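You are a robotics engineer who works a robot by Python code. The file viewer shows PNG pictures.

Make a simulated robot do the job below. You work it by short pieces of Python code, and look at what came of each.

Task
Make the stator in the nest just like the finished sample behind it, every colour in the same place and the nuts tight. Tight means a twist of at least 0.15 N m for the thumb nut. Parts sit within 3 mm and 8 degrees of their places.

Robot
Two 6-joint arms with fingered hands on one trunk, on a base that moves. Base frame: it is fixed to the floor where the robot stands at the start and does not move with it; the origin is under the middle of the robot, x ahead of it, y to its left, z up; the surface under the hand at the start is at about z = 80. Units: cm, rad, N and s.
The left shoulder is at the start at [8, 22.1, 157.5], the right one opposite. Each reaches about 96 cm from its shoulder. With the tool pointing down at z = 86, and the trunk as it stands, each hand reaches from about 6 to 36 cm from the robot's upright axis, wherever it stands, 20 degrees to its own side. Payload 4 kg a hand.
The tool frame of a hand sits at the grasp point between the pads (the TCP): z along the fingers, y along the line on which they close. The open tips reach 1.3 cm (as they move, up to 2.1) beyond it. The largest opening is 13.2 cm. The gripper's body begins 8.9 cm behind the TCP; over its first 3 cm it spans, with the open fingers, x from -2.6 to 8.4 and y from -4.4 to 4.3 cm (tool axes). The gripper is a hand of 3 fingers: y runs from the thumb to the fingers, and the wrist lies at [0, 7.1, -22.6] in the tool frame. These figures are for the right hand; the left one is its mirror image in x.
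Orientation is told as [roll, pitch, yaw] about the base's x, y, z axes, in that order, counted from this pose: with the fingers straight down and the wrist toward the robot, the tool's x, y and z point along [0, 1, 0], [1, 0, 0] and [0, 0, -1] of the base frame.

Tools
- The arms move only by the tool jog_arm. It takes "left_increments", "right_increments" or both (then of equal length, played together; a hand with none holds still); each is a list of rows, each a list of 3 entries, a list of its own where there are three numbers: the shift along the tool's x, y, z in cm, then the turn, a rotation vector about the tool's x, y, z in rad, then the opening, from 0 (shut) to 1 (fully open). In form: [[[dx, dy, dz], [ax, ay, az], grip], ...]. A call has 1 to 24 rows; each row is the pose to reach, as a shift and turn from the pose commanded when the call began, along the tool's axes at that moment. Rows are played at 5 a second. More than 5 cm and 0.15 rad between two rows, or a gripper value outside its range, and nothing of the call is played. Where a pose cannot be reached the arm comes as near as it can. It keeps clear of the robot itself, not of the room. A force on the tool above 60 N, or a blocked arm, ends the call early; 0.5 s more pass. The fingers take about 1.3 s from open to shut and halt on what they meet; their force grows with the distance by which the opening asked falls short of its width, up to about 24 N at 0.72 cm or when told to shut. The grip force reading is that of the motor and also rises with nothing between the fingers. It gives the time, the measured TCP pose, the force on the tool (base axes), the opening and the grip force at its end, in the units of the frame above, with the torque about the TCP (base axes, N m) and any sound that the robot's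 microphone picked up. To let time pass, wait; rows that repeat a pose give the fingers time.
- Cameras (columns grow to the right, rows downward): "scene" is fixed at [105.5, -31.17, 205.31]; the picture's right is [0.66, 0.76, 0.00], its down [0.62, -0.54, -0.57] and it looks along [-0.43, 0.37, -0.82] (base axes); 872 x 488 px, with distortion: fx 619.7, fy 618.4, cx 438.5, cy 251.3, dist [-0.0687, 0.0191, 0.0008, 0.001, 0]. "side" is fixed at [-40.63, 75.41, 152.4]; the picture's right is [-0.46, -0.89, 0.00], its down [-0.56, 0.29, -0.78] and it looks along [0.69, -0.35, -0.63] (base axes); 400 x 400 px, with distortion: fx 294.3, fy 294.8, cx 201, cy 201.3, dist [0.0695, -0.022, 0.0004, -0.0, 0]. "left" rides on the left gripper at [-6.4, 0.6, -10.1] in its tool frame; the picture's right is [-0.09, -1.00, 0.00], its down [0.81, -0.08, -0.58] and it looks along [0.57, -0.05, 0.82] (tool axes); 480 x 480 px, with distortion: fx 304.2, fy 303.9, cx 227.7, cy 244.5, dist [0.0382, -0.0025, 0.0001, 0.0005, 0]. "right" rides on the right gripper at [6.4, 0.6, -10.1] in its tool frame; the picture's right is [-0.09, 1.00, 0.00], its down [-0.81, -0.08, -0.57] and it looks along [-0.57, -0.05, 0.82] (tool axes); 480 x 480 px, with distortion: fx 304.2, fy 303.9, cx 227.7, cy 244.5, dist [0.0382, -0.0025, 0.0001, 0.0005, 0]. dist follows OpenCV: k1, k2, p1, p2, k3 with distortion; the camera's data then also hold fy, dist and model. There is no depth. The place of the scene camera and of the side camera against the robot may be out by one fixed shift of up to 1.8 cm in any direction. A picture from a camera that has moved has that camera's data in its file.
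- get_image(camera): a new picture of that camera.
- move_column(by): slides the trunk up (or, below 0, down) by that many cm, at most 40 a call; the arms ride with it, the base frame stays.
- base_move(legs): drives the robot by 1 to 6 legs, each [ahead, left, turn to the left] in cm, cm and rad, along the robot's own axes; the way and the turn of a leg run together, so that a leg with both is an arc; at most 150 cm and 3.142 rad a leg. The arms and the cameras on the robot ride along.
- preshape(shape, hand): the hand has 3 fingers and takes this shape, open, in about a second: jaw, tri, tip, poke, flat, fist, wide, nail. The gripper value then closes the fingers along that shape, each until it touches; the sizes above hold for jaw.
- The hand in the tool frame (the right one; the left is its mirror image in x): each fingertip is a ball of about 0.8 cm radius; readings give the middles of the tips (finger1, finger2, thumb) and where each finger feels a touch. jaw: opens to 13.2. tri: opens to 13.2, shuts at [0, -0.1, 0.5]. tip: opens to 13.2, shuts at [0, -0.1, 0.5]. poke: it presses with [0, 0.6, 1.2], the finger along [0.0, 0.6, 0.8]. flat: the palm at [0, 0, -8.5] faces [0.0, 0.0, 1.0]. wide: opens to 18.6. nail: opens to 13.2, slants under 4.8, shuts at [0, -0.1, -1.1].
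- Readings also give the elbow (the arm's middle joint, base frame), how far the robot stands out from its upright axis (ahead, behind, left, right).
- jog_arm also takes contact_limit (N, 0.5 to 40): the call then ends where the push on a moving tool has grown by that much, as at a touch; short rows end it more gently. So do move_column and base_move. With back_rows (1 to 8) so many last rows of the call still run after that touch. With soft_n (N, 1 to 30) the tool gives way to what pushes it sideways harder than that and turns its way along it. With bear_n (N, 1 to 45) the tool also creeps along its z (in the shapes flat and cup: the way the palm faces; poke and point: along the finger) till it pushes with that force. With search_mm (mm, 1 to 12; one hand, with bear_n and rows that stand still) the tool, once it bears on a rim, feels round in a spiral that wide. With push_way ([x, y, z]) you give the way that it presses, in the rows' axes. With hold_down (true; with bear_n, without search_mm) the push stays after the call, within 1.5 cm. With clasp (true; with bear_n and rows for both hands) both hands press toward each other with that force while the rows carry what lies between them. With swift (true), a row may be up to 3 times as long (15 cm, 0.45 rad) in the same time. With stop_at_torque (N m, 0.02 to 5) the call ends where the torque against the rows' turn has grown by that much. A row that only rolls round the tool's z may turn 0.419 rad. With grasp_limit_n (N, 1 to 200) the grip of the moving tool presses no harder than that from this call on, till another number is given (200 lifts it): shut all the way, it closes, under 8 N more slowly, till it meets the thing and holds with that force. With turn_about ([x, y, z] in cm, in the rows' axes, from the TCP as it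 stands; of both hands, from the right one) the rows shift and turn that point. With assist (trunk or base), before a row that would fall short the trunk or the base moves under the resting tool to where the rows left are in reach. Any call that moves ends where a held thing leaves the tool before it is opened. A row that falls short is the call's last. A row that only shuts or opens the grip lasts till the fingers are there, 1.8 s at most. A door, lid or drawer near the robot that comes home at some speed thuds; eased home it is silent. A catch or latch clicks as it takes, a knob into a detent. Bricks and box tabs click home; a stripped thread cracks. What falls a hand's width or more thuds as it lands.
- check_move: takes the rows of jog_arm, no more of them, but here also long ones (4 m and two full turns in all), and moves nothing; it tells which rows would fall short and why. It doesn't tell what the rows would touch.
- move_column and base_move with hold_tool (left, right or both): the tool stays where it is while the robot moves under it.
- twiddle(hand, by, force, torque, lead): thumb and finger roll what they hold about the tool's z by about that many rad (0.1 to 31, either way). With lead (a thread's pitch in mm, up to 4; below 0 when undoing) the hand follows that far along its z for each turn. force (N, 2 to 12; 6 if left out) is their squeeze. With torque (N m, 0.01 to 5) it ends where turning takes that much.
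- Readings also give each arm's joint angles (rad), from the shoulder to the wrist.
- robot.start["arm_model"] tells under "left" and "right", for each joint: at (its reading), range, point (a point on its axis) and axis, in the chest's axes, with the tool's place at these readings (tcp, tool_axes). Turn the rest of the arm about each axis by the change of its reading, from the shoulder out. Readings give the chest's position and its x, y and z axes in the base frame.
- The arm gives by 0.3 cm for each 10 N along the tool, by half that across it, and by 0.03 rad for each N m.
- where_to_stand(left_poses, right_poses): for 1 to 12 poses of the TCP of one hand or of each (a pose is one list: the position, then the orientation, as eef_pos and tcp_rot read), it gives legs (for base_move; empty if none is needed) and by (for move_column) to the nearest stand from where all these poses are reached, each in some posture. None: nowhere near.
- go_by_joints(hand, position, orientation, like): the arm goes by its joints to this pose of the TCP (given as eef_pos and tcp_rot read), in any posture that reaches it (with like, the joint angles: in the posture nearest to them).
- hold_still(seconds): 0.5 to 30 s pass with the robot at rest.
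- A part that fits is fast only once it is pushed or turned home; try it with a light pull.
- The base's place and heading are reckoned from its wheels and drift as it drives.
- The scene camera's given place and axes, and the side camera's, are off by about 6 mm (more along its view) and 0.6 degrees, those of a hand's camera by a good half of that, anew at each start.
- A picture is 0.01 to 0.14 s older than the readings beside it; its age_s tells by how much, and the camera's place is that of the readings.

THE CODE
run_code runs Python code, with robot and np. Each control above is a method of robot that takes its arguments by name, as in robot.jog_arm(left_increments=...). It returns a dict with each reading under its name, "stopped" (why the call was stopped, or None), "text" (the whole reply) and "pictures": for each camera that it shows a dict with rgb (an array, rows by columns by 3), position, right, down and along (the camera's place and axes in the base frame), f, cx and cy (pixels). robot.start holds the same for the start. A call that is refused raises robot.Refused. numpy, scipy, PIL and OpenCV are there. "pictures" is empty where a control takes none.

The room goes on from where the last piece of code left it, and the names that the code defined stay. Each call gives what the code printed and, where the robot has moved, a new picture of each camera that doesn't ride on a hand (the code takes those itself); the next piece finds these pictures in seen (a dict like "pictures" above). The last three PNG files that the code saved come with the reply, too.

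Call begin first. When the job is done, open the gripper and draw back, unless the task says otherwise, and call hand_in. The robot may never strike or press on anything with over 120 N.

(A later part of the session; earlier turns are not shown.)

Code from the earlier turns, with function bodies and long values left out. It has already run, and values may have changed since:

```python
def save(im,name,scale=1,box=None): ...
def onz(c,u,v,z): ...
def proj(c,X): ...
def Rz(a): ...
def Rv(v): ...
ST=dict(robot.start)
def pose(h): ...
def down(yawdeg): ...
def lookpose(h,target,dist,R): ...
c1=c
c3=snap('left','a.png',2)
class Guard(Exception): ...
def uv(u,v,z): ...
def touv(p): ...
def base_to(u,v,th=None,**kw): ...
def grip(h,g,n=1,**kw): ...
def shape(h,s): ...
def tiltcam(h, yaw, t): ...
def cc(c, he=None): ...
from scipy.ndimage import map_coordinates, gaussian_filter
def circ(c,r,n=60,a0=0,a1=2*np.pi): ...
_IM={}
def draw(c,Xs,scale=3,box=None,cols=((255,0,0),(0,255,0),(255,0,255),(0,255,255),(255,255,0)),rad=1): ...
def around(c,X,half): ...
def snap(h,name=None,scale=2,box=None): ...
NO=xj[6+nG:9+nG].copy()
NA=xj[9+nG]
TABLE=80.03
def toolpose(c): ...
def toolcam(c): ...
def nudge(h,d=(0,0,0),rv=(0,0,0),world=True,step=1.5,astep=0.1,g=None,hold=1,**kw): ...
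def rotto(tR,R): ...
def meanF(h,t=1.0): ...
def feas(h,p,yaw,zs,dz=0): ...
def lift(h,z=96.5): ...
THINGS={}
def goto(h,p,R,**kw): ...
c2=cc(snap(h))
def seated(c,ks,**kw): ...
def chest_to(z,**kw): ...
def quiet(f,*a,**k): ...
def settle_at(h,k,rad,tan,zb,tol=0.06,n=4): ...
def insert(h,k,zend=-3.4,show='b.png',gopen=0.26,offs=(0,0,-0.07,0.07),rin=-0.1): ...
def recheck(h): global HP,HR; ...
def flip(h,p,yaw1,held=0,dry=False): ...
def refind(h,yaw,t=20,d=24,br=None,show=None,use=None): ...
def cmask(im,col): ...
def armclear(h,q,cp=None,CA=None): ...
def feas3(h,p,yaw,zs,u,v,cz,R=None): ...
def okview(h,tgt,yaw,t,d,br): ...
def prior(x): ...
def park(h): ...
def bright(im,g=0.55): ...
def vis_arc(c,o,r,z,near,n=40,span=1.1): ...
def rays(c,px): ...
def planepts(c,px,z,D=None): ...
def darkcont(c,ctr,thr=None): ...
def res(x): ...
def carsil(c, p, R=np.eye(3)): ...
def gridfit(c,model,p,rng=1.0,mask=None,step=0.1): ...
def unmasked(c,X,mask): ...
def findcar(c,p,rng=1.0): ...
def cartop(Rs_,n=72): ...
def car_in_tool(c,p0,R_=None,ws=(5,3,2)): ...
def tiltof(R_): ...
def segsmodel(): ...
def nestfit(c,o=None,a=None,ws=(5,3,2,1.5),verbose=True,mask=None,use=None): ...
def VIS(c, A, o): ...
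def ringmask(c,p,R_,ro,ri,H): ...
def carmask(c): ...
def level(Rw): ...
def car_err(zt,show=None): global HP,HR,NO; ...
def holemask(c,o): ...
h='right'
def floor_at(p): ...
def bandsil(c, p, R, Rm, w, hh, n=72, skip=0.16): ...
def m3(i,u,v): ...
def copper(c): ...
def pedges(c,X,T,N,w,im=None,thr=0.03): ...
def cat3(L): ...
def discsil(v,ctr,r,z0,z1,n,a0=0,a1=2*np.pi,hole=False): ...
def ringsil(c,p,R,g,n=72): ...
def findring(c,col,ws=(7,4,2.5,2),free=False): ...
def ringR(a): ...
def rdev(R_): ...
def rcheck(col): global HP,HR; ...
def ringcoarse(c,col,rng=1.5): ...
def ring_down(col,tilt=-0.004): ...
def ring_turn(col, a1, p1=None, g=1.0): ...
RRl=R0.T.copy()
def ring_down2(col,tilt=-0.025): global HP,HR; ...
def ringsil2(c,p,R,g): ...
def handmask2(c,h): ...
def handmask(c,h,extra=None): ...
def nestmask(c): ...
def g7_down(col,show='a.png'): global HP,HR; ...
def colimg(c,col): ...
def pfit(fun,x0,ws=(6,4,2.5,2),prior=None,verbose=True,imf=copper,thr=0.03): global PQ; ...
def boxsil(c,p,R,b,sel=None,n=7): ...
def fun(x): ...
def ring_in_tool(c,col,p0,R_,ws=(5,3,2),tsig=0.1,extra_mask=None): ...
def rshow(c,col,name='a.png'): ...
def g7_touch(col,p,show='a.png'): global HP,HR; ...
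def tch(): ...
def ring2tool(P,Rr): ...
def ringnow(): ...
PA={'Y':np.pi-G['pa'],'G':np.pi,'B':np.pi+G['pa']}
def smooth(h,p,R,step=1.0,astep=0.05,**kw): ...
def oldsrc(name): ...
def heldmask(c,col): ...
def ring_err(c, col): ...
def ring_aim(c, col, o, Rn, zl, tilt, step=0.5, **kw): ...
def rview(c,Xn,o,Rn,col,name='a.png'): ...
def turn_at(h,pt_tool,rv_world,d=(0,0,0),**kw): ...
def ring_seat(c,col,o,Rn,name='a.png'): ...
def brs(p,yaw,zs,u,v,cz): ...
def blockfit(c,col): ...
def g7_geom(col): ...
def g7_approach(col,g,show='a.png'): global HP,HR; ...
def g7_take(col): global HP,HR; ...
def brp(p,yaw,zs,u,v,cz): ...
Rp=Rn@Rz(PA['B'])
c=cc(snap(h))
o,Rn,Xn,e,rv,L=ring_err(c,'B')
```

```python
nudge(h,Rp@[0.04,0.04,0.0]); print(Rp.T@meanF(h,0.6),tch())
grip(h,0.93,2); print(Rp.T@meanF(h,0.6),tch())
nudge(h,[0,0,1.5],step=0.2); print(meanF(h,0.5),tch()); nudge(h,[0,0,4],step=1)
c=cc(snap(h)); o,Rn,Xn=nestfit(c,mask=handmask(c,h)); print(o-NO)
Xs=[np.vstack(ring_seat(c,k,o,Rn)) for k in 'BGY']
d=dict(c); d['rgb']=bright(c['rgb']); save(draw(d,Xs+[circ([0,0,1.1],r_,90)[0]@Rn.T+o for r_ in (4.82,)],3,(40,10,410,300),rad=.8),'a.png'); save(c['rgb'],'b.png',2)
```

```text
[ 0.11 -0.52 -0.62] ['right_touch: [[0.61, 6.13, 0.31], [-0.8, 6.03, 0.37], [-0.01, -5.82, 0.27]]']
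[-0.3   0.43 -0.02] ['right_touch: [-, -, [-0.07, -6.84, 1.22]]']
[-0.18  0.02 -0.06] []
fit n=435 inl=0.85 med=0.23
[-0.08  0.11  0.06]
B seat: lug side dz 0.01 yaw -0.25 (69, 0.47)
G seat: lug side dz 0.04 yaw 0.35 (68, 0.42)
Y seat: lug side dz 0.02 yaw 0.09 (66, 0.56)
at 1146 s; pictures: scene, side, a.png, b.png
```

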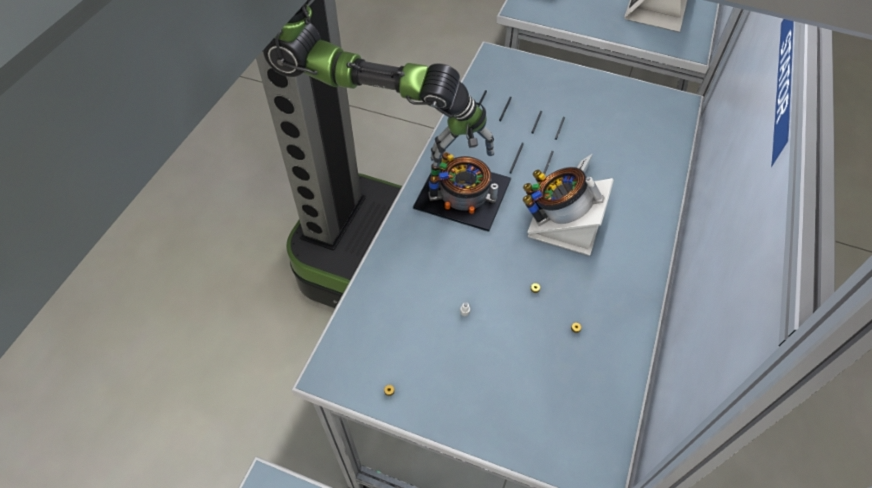

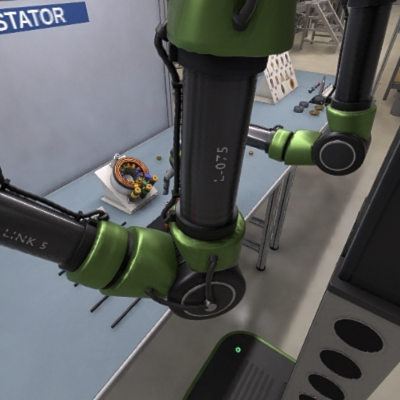

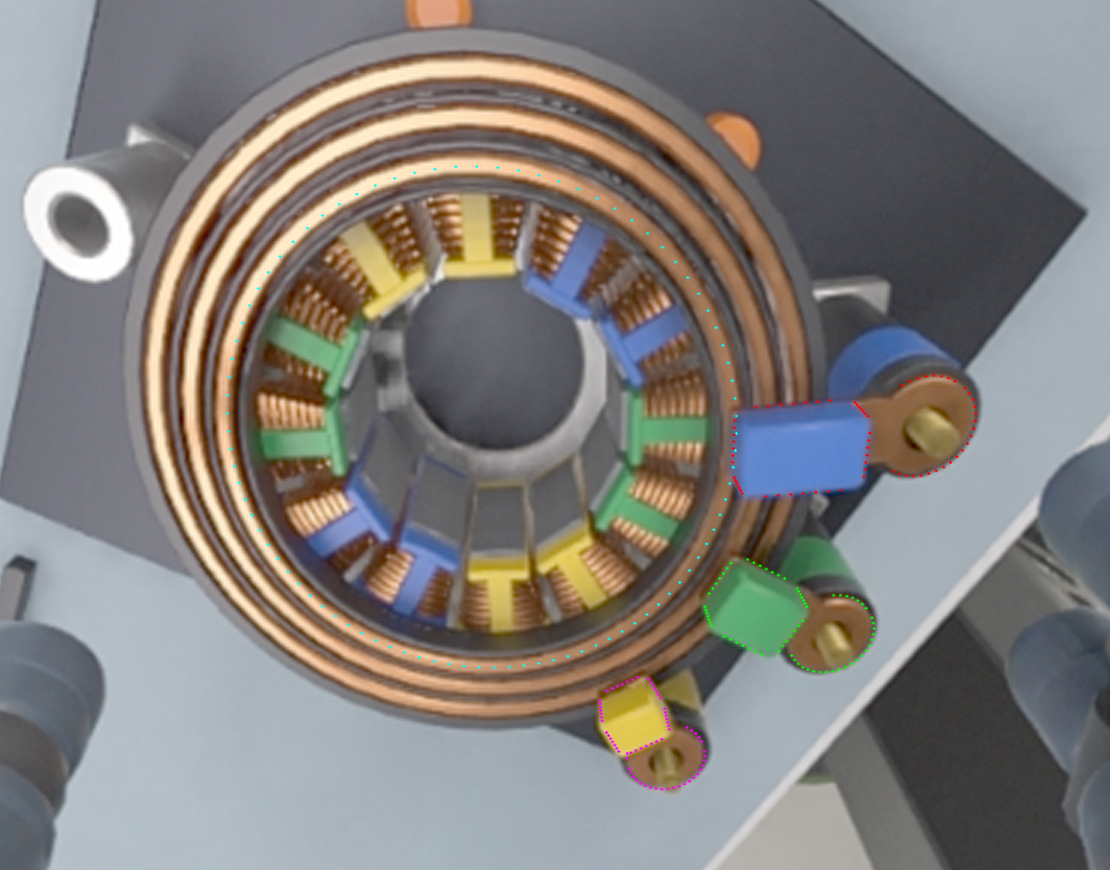

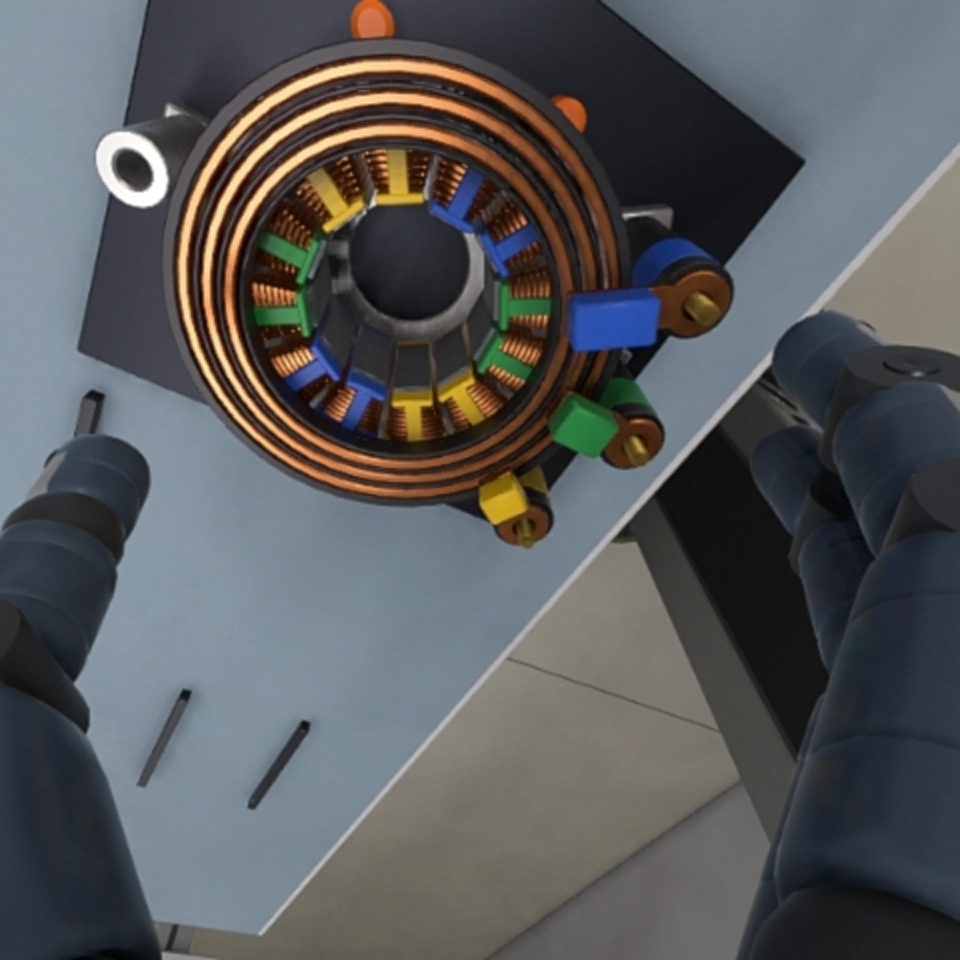

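```python
for k,cc_ in zip('abc',(c1,c2,c3)): save(cc_['rgb'],k+'.png',2)
```

```text
at 1146 s; pictures: a.png, b.png, c.png
```

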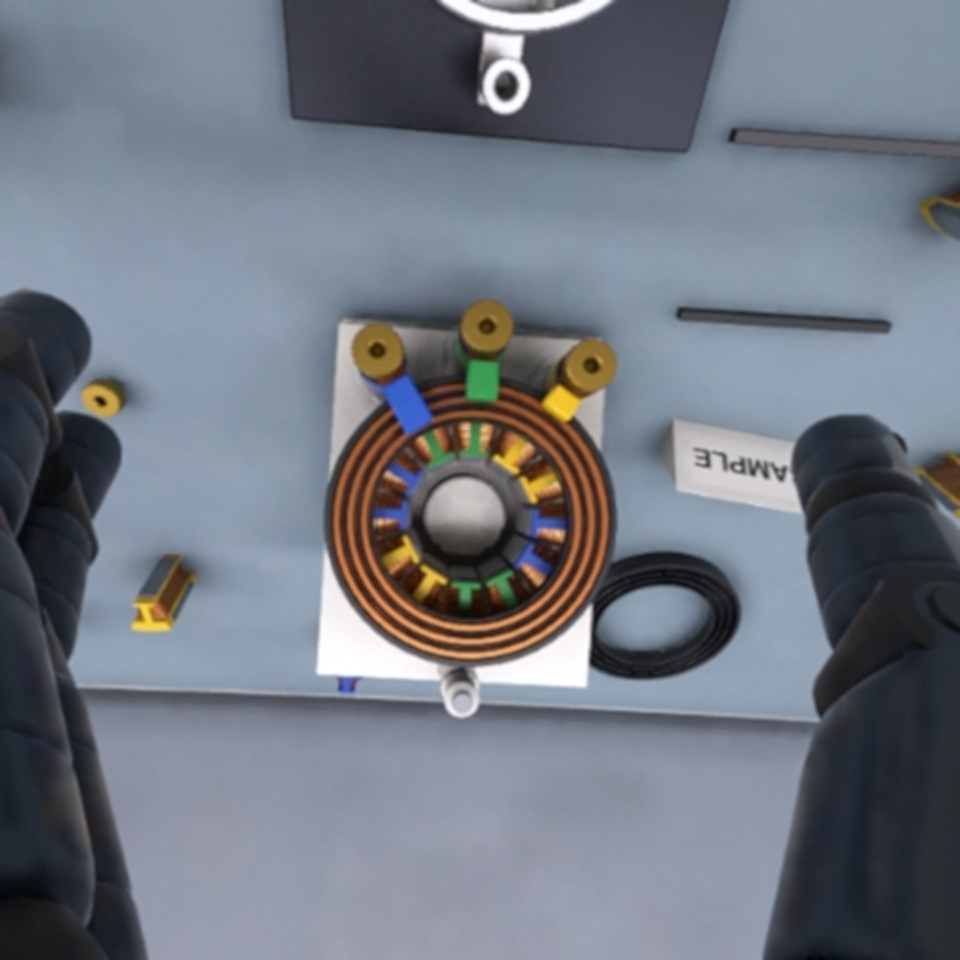

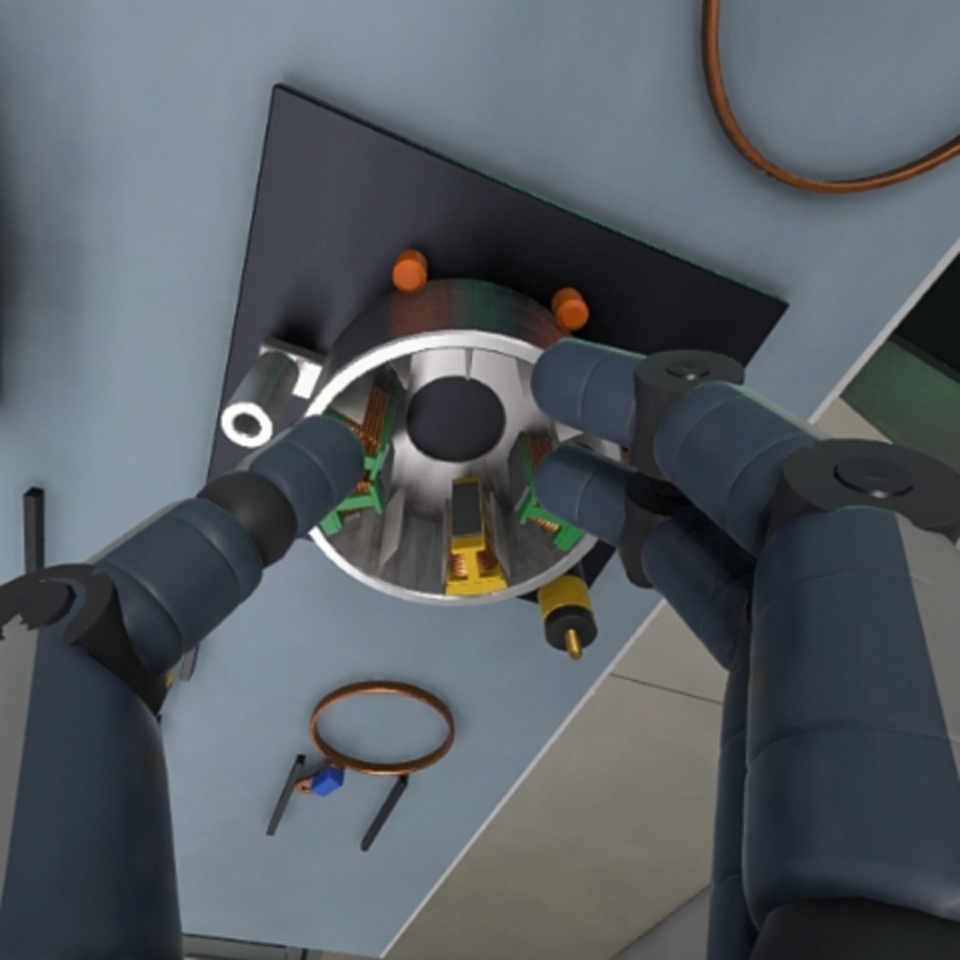

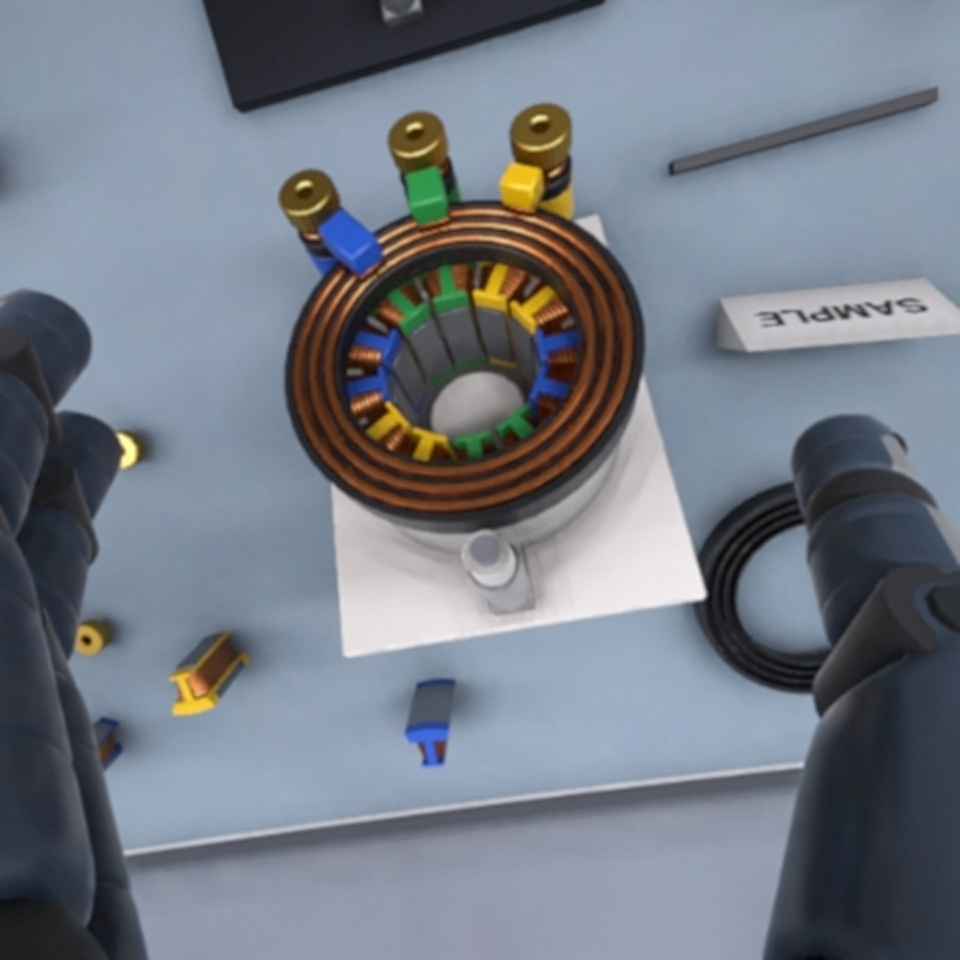

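```python
print({k:np.round(touv(v['p']),1) for k,v in THINGS.items()})
for u,v,cz in ((18,10,143),(20,14,143),(20,14,146)):
    print(u,v,cz,[feas3(h,THINGS['nut2']['p'],y,(80.5,88),u,v,cz) for y in (-80,140)])
p,R=pose(h); goto(h,[p[0],p[1],109],down(-70),br=1)
base_to(19,12); chest_to(144); print('left',touv(pose('left')[0]),'right',touv(pose(h)[0]))
shape(h,'tip'); grip(h,0.6,1)
c=cc(snap(h,'a.png'))
```

```text
{'nut1': array([74.3,  5. , 81. ]), 'nut2': array([86.3, -1.6, 81. ]), 'nut3': array([ 53.6, -31.4,  81. ]), 'plug': array([61.4, -7.1, 80.8]), 'ringY': array([41.4,  6.6, 80.3])}
18 10 143 [{1: (0.29, 15.0)}, {}]
20 14 143 [{1: (0.5, 15.0)}, {-1: (0.39, 15.0)}]
20 14 146 [{1: (0.29, 15.0)}, {-1: (0.11, 15.0)}]
base uv [18.83 12.23] hd 28.8 None
chest z 143.98 None
left [ 55.26  60.97 105.38] right [60.26 -4.37 95.81]
at 1155 s; pictures: scene, side, a.png
```

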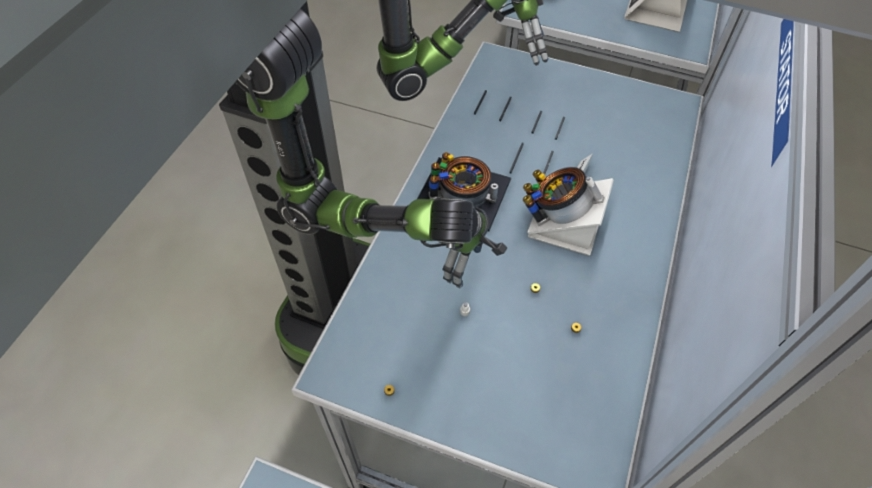

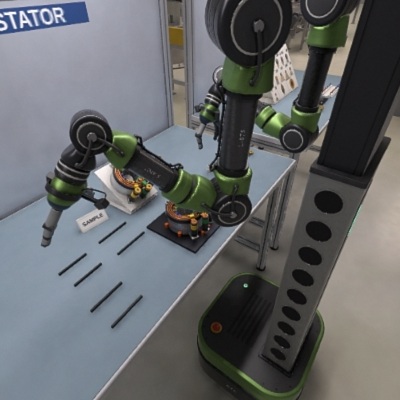

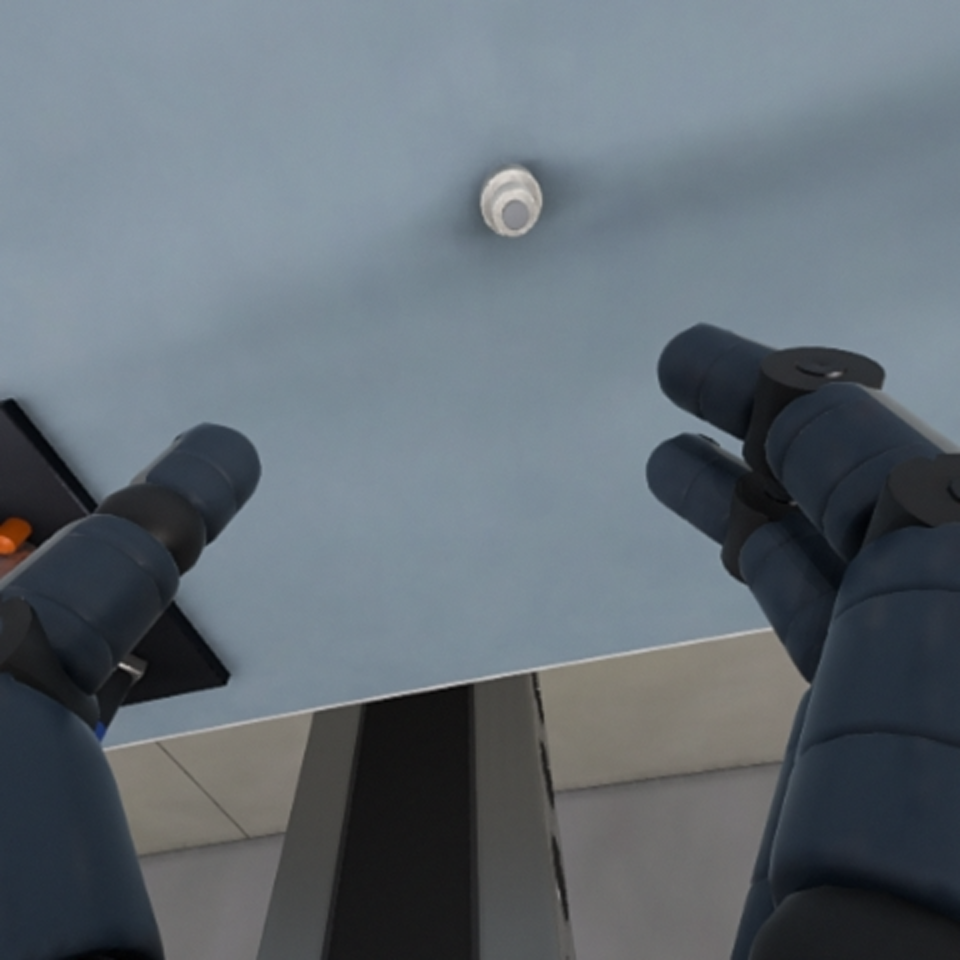

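```python
cp0=c
pp=onz(c,256,100.5,TABLE+2); print(touv(pp)); THINGS['plug']['p']=np.r_[pp[:2],TABLE]
def view(tgt,yaw,t,d,br=1):
    R=tiltcam(h,yaw,t); p=lookpose(h,tgt,d,R); goto(h,p,R,br=br,minclear=0.5); return cc(snap(h))
cp1=view(THINGS['plug']['p']+[0,0,2.3],-70,-22,19)
save(bright(cp1['rgb']),'a.png',8,around(cp1,THINGS['plug']['p']+[0,0,2.3],60))
lift(h,92)
cq1=view(np.r_[THINGS['nut1']['p'][:2],TABLE+1],-90,-20,18.5)
save(bright(cq1['rgb']),'b.png',10,around(cq1,np.r_[THINGS['nut1']['p'][:2],TABLE+1],45)); save(cq1['rgb'],'c.png',2)
```

```text
[62.08 -6.94 82.03]
at 1159 s; pictures: scene, side, a.png, b.png, c.png
```

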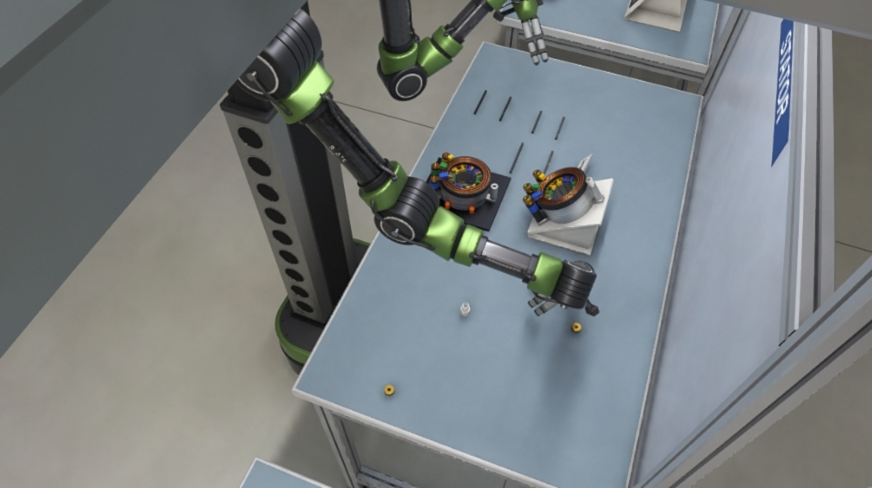

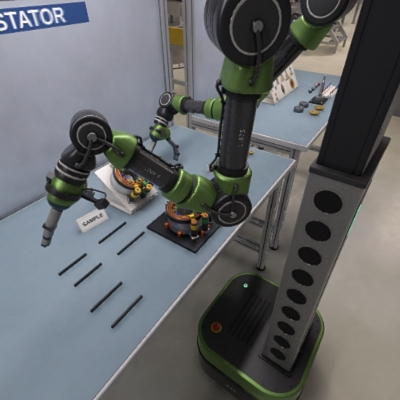

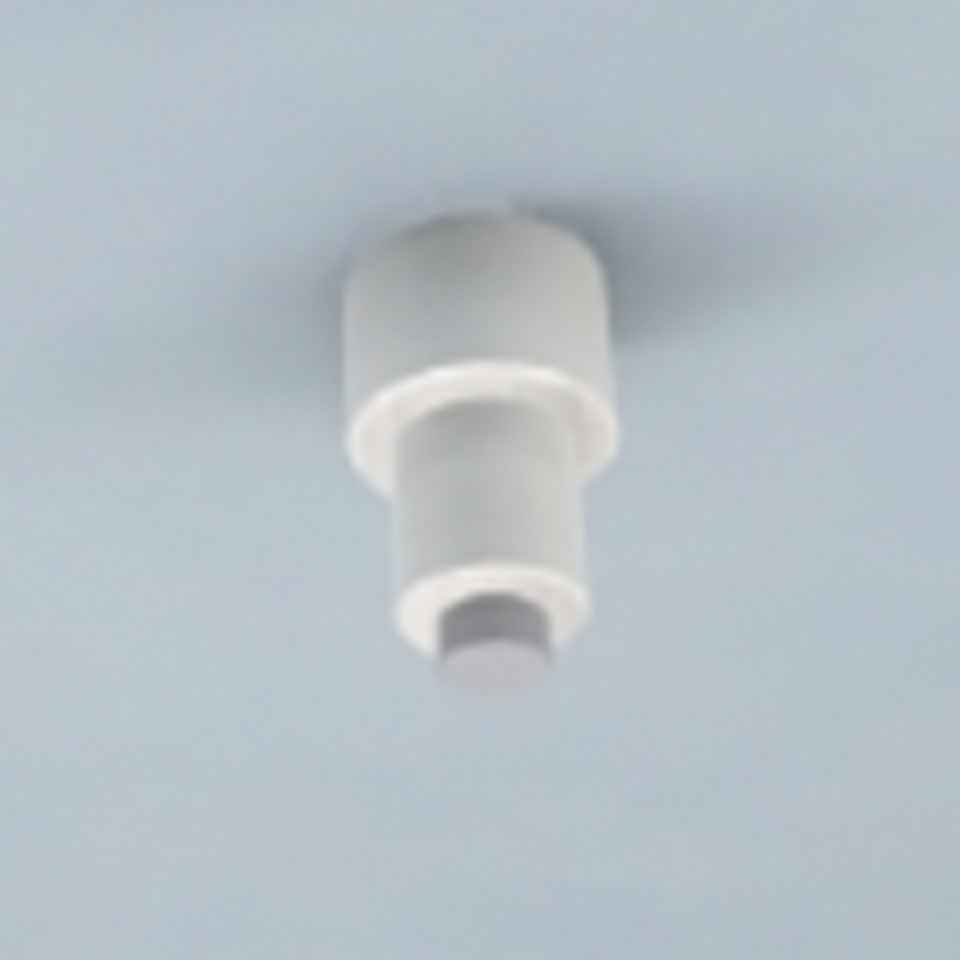

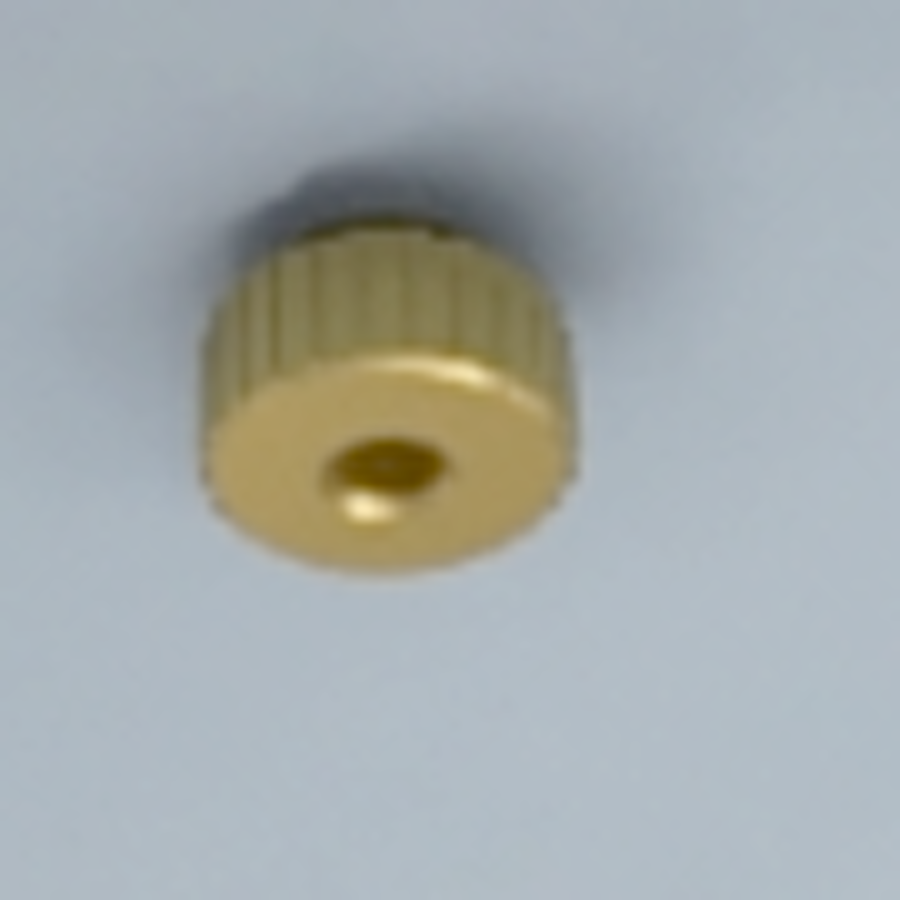

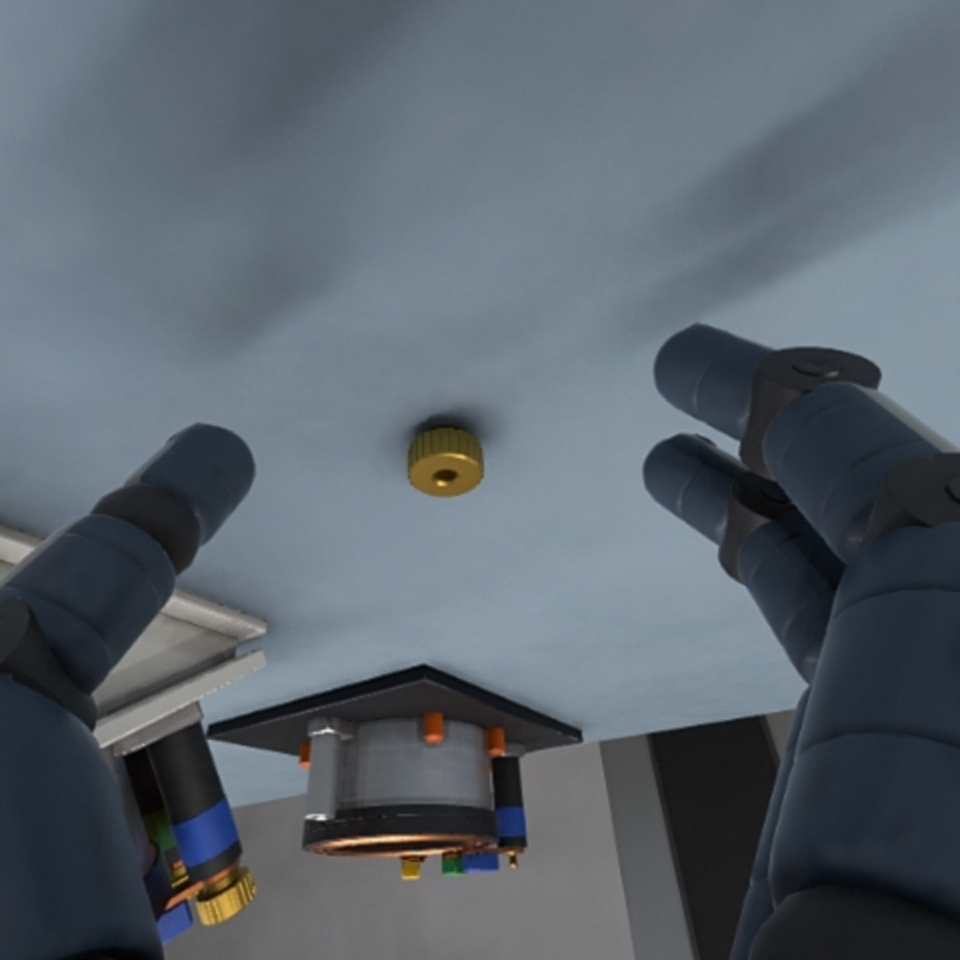

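```python
n1=onz(cq1,222.5,237,TABLE+1.6); print(touv(n1))
goto(h,[n1[0],n1[1],TABLE+4.5],down(-60),br=1); cq2=cc(snap(h))
save(bright(cq2['rgb']),'b.png',10,around(cq2,n1-[0,0,.6],45))
```

```text
[75.2   4.93 81.63]
at 1161 s; pictures: scene, side, b.png
```

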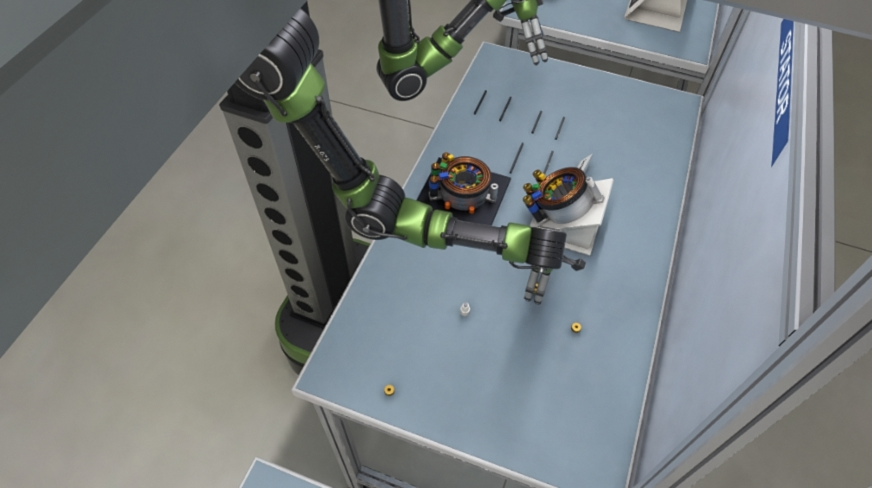

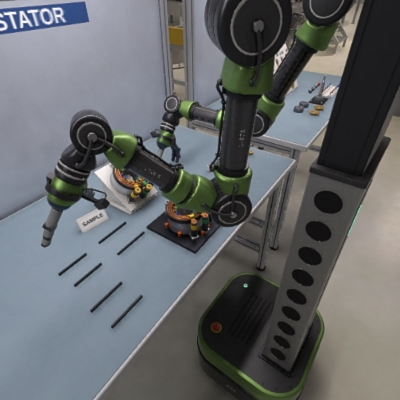

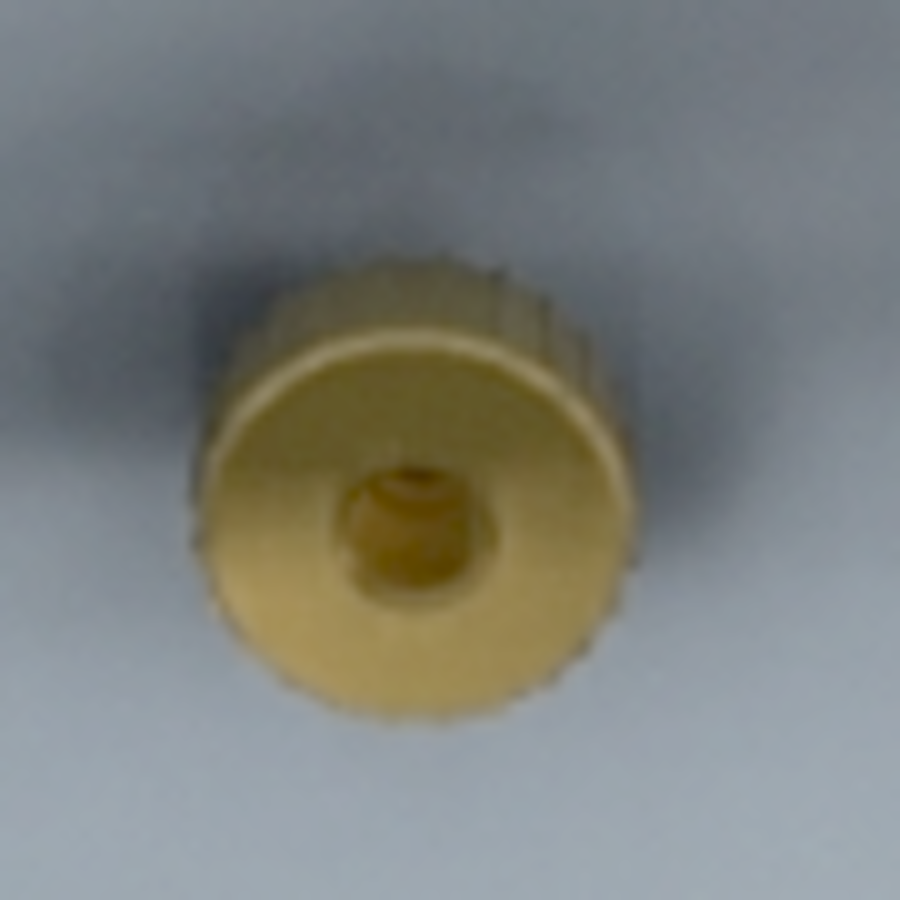

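```python
def brass(c):
    k=('brass',c['id'])
    if k not in _IM:
        r,g,b=smooth(c); _IM[k]=np.clip(((r+g)/2-b)/(r+g+b+40)*1.3,-0.02,0.16)
    return _IM[k]
NUT=dict(R=1.1,z0=0.6,z1=1.6,rc=0.7)
def nutsil(c,p,R,g=None,n=48):
    g=NUT if g is None else g
    v=R.T@(np.array(c['position'])-p); X,T,N=discsil(v,[0,0],g['R'],g['z0'],g['z1'],n); return X@R.T+p,T@R.T,N@R.T
def fun(x):
    g=dict(R=x[2],z0=x[3],z1=x[4]); p=np.array([x[0],x[1],TABLE]); out=[]
    for c_ in (cq1,cq2):
        X,T,N=nutsil(c_,p,np.eye(3),g); ok=np.ones(len(X),bool)
        if c_ is cq1: vd=np.array(c_['position'])-p; vd[2]=0; ok=(N@vd/np.linalg.norm(vd))<0.85
        out.append((c_,X,T,N,ok))
    return out
x=pfit(fun,[n1[0],n1[1],1.1,0.6,1.6],(6,4,2),imf=brass); print(x)
ims=[]
for l in fun(x):
    d=dict(l[0]); d['rgb']=bright(d['rgb']); ims.append(draw(d,[l[1],circ([x[0],x[1],TABLE],0.7,24)[0],circ([x[0],x[1],TABLE+x[4]],0.33,12)[0]],7,around(d,n1-[0,0,.6],35),rad=1.5))
save(np.hstack(ims),'a.png')
```

```text
pfit n=87 med=0.32
[63.66 39.86  1.07  0.41  1.35]
at 1161 s; pictures: a.png
```

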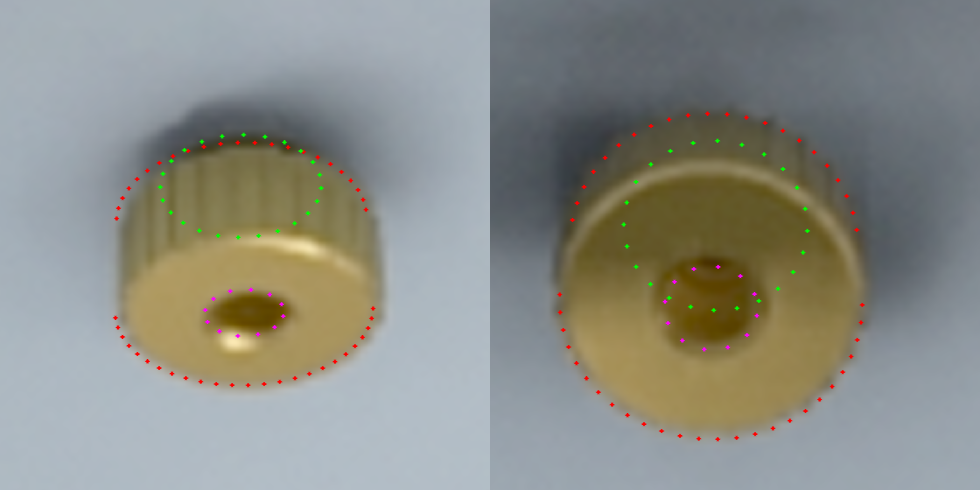

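```python
NUT.update(R=1.08,z0=0.44,z1=1.38)
THINGS['nut1']['p']=np.array([x[0],x[1],TABLE])
print([feas(h,THINGS['nut2']['p'],y,(81.3,88)) for y in (110,130,150)])
def post(col,z=0): return NO+Rz(NA+PA[col])@[8.31,0,z]
print([feas(h,post('B'),y,(88.5,95)) for y in (152,162,172,182)])
lift(h,95); grip(h,0.25,2); print(ST[h+'_fingertips'],ST[h+'_grip_width'])
flip(h,uv(70,-8,98),135,dry=True)
```

```text
[array([-1, -1]), array([-1, -1]), array([0.37, 0.37])]
[array([-1, -1]), array([-1, -1]), array([-1, -1]), array([-1, -1])]
[[1.21, 2.44, 0.55], [-1.19, 2.5, 0.57], [0.07, -2.52, 0.4]] 3.21
flip rows 37 tilt 48 err 0.00 clear 12.1 q1 min -0.06
at 1164 s; pictures: scene, side
```

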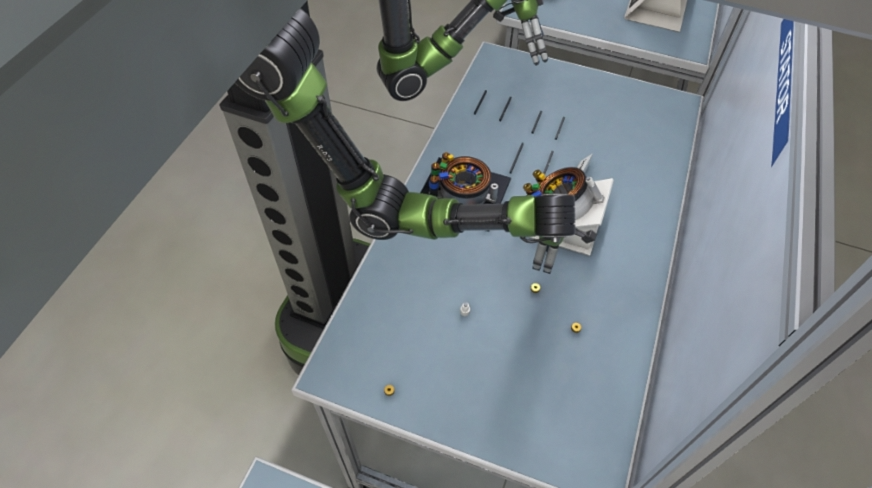

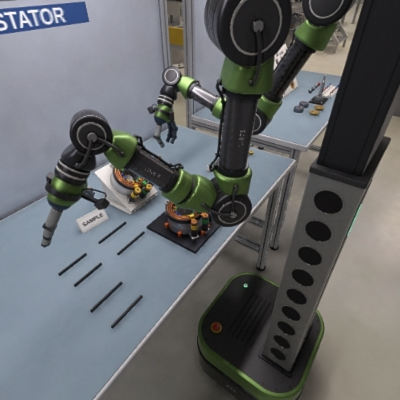

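```python
def mg(p,yaws,zs,u,v,cz,br=-1): return min(feas3(h,p,y,zs,u,v,cz).get(br,(-1,))[0] for y in yaws)
for cz in (152,157,162): print('B',cz,[mg(post('B'),(y,),(88.5,94),18.8,12.2,cz) for y in (137,152,167,182)])
for (u,v) in ((10,24),(10,30),(6,30),(6,36),(2,36),(2,42)):
    print(u,v,'G',[mg(post('G'),(y,),(88.5,94),u,v,159) for y in (105,119,134)],'Y',[mg(post('Y'),(y,),(88.5,94),u,v,159) for y in (80,95,110)],
      'n1',[mg(THINGS['nut1']['p'],(140,),(81.3,88),u,v,cz) for cz in (140,146)],'n3',[mg(THINGS['nut3']['p'],(110,),(81.3,88),u,v,cz) for cz in (140,146)])
print(ST['trunk travel left (down, up)'])
```

```text
B 152 [-1, -1, 0.02, 0.18]
B 157 [-1, 0.0, 0.14, 0.29]
B 162 [0.03, 0.13, 0.26, 0.4]
10 24 G [-1, -1, 0.04] Y [-1, -1, -1] n1 [0.44, 0.43] n3 [0.49, 0.63]
10 30 G [-1, -1, 0.09] Y [-1, -1, -1] n1 [0.49, 0.49] n3 [0.57, 0.72]
6 30 G [-1, 0.01, 0.14] Y [-1, -1, -1] n1 [0.51, -1] n3 [0.58, 0.68]
6 36 G [-1, 0.08, 0.22] Y [-1, -1, -1] n1 [0.52, -1] n3 [0.68, 0.41]
2 36 G [0.0, 0.12, 0.26] Y [-1, -1, 0.01] n1 [-1, -1] n3 [0.51, -1]
2 42 G [0.08, 0.21, 0.29] Y [-1, -1, 0.07] n1 [-1, -1] n3 [-1, -1]
[-69.2, 14.8]
at 1164 s; pictures: none, as the robot has not moved
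```

```python
for (u,v) in ((-2,40),(-6,40),(-10,40),(-2,48),(-6,48),(-10,48)):
    print(u,v,[(k,[mg(post(k),(np.degrees(NA+PA[k])-90+d,),(88.5,92.5),u,v,157.5) for d in (-10,5,20)]) for k in 'YGB'])
for (u,v) in ((18.8,12.2),(12,20),(12,28),(6,30)):
    print(u,v,'inside',[(k,[mg(post(k),(np.degrees(NA+PA[k])+90+d,),(88.5,92.5),u,v,155,1) for d in (-35,-10,5)]) for k in 'YGB'])
```

```text
-2 40 [('Y', [-1, -1, 0.07]), ('G', [0.13, 0.27, 0.39]), ('B', [0.37, 0.32, 0.28])]
-6 40 [('Y', [-1, 0.01, 0.12]), ('G', [0.17, 0.31, 0.46]), ('B', [0.48, 0.43, 0.39])]
-10 40 [('Y', [0.01, 0.08, 0.18]), ('G', [0.21, 0.35, 0.5]), ('B', [0.58, 0.53, 0.49])]
-2 48 [('Y', [-1, 0.03, 0.15]), ('G', [0.24, 0.37, 0.32]), ('B', [0.33, 0.29, 0.26])]
-6 48 [('Y', [-1, 0.07, 0.19]), ('G', [0.27, 0.42, 0.42]), ('B', [0.44, 0.4, 0.36])]
-10 48 [('Y', [0.03, 0.12, 0.23]), ('G', [0.3, 0.45, 0.53]), ('B', [0.55, 0.5, 0.47])]
18.8 12.2 inside [('Y', [-1, -1, -1]), ('G', [-1, 0.21, 0.31]), ('B', [0.21, 0.27, 0.32])]
12 20 inside [('Y', [-1, -1, 0.07]), ('G', [-1, 0.21, 0.25]), ('B', [0.18, 0.25, 0.3])]
12 28 inside [('Y', [-1, -1, 0.14]), ('G', [0.03, 0.07, 0.11]), ('B', [0.08, 0.16, 0.2])]
6 30 inside [('Y', [-1, 0.12, 0.23]), ('G', [0.13, 0.19, 0.23]), ('B', [0.21, 0.27, 0.12])]
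at 1164 s; pictures: none, as the robot has not moved
```

```python
def nutcoarse(c,p,rng=2.0):
    b=gaussian_filter(brass(c),2); X=np.vstack([circ([0,0,NUT['z1']],r,16)[0] for r in (0.6,0.9)]); best=(-9,)
    for dx in np.arange(-rng,rng+.01,.1):
        for dy in np.arange(-rng,rng+.01,.1):
            q=proj(c,X+p+[dx,dy,0]); sc=map_coordinates(b,[q[:,1],q[:,0]],order=1,cval=0).mean()
            if sc>best[0]: best=(sc,dx,dy)
    print('coarse',np.round(best,2)); return p+[best[1],best[2],0]
def findnut(c,p,ws=(6,4,2),mask=None):
    m=handmask(c,h) if mask is None else mask; ok=unmasked(c,nutsil(c,p,np.eye(3))[0],m)
    fun=lambda x:[(c,*nutsil(c,p+[x[0],x[1],0],np.eye(3)),ok)]
    x=pfit(fun,[0,0],ws,imf=brass,verbose=False); print('nut',p+[x[0],x[1],0],x,PQ); return p+[x[0],x[1],0]
def nshow(c,p,R=np.eye(3),name='a.png',half=60):
    d=dict(c); d['rgb']=bright(c['rgb']); save(draw(d,[nutsil(c,p,R)[0],circ([0,0,NUT['z1']],0.33,12)[0]@R.T+p],7,around(c,p+R@[0,0,1],half),rad=1.5),name)
def nut_down(name,yaw):
    p=np.r_[THINGS[name]['p'][:2],TABLE]; R=down(yaw)
    goto(h,p+[0,0,7],R,br=-1); c=cc(snap(h)); p=findnut(c,nutcoarse(c,p),mask=np.zeros((480,480),bool))
    for up in (3.6,2.3):
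        tp,tR=toolpose(c); r=nudge(h,p+[0,0,up]-R@[0,0.15,0]-tp,rotto(tR,R),step=0.8,contact_limit=3)
        if r['stopped']: raise Guard('early touch')
        c=cc(snap(h)); p=findnut(c,p)
    tp,tR=toolpose(c); print('in tool',tR.T@(p-tp)); THINGS[name]['p']=p; nshow(c,p); return c,p
flip(h,uv(70,-8,98),135)
c,pn=nut_down('nut2',150)
```

```text
flip rows 37 tilt 48 err 0.00 clear 12.1 q1 min -0.06
coarse [0.16 0.2  0.2 ]
nut [77.13 39.53 80.03] [0.09 0.11] (48, 0.27)
nut [77.07 39.61 80.03] [-0.06  0.09] (48, 0.16)
nut [77.09 39.49 80.03] [ 0.02 -0.12] (48, 0.16)
in tool [0.07 0.12 2.26]
at 1177 s; pictures: scene, side, a.png
```

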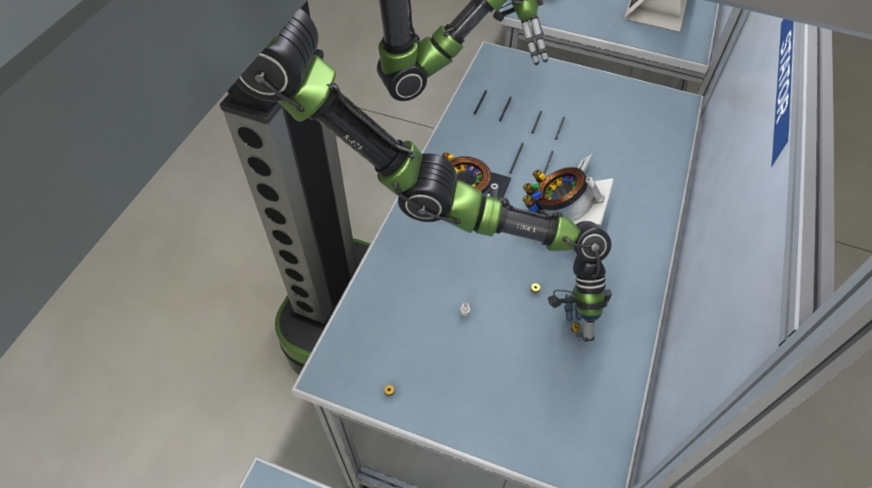

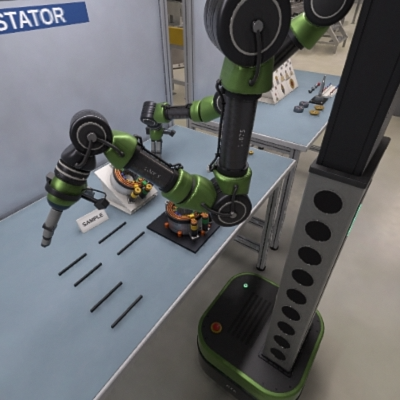

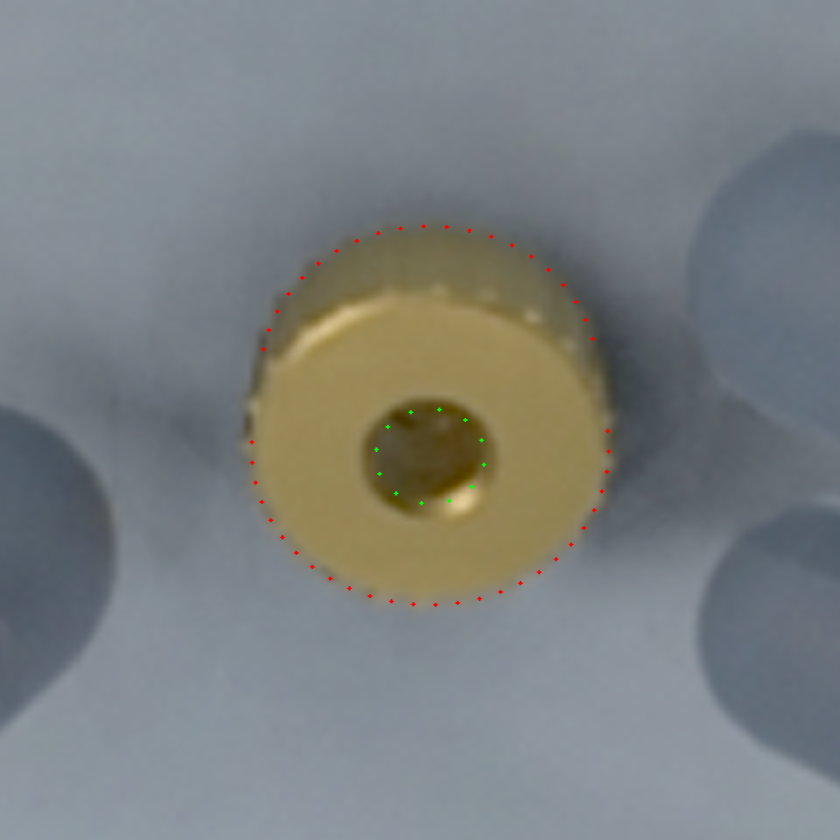

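```python
def nut_in_tool(c,p0,R_=None,ws=(5,3,2),zsig=0.03):
    t=toolcam(c); R_=RD if R_ is None else R_
    fun=lambda x:[(t,*nutsil(t,p0+x,R_))]
    x=pfit(fun,np.zeros(3),ws,prior=lambda x:np.array([x[2]/zsig]),imf=brass,verbose=False); return p0+x
RD=np.diag([1.,-1,-1])
def nut_take(c,p,N=8):
    global NP
    tp,tR=toolpose(c); e=tR.T@(p-tp)
    r=quiet(nudge,h,[e[0],e[1]-0.15,1.15],world=False,step=0.06,contact_limit=2); print(r['stopped'] is not None,meanF(h,0.5),tch(),pose(h)[0][2]-TABLE)
    nudge(h,[0,0,0.2]); c=cc(snap(h)); tp,tR=toolpose(c); print('z',tp[2]-TABLE)
    NP=nut_in_tool(c,np.array([0,0.15,1.52])); print('before',NP,PQ)
    grip(h,0.0,1,grasp_limit_n=N); print(meanF(h,0.5),ST[h+'_grip_width'],ST[h+'_grip_force'],tch(),ST[h+'_fingertips'])
    c=cc(snap(h)); NP=nut_in_tool(c,NP); print('shut',NP,PQ)
    nudge(h,[0,0,1.5],step=0.3); c=cc(snap(h)); NP=nut_in_tool(c,NP); print('up',NP,PQ,ST[h+'_grip_width'],tch()); nshow(toolcam(c),NP,RD); return c
c=nut_take(c,pn)
```

```text
True [ 0.26 -0.14  0.55] [] 1.4399999999999977
z 1.6289685031459697
before [0.   0.22 1.51] (49, 0.2)
[-0.03  0.02 -0.04] 1.36 7.6 ['right_touch: [[0.67, 0.96, 0.54], [-0.72, 0.97, 0.45], [0.01, -0.87, 0.38]]'] [[1.2, 1.39, 0.48], [-1.2, 1.42, 0.48], [0.0, -1.49, 0.27]]
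shut [0.02 0.09 1.51] (39, 0.11)
up [0.02 0.1  1.52] (39, 0.16) 1.36 ['right_touch: [[0.81, 0.87, 0.57], [-0.71, 0.99, 0.51], [0.05, -0.84, 0.33]]']
at 1186 s; pictures: scene, side, a.png
```

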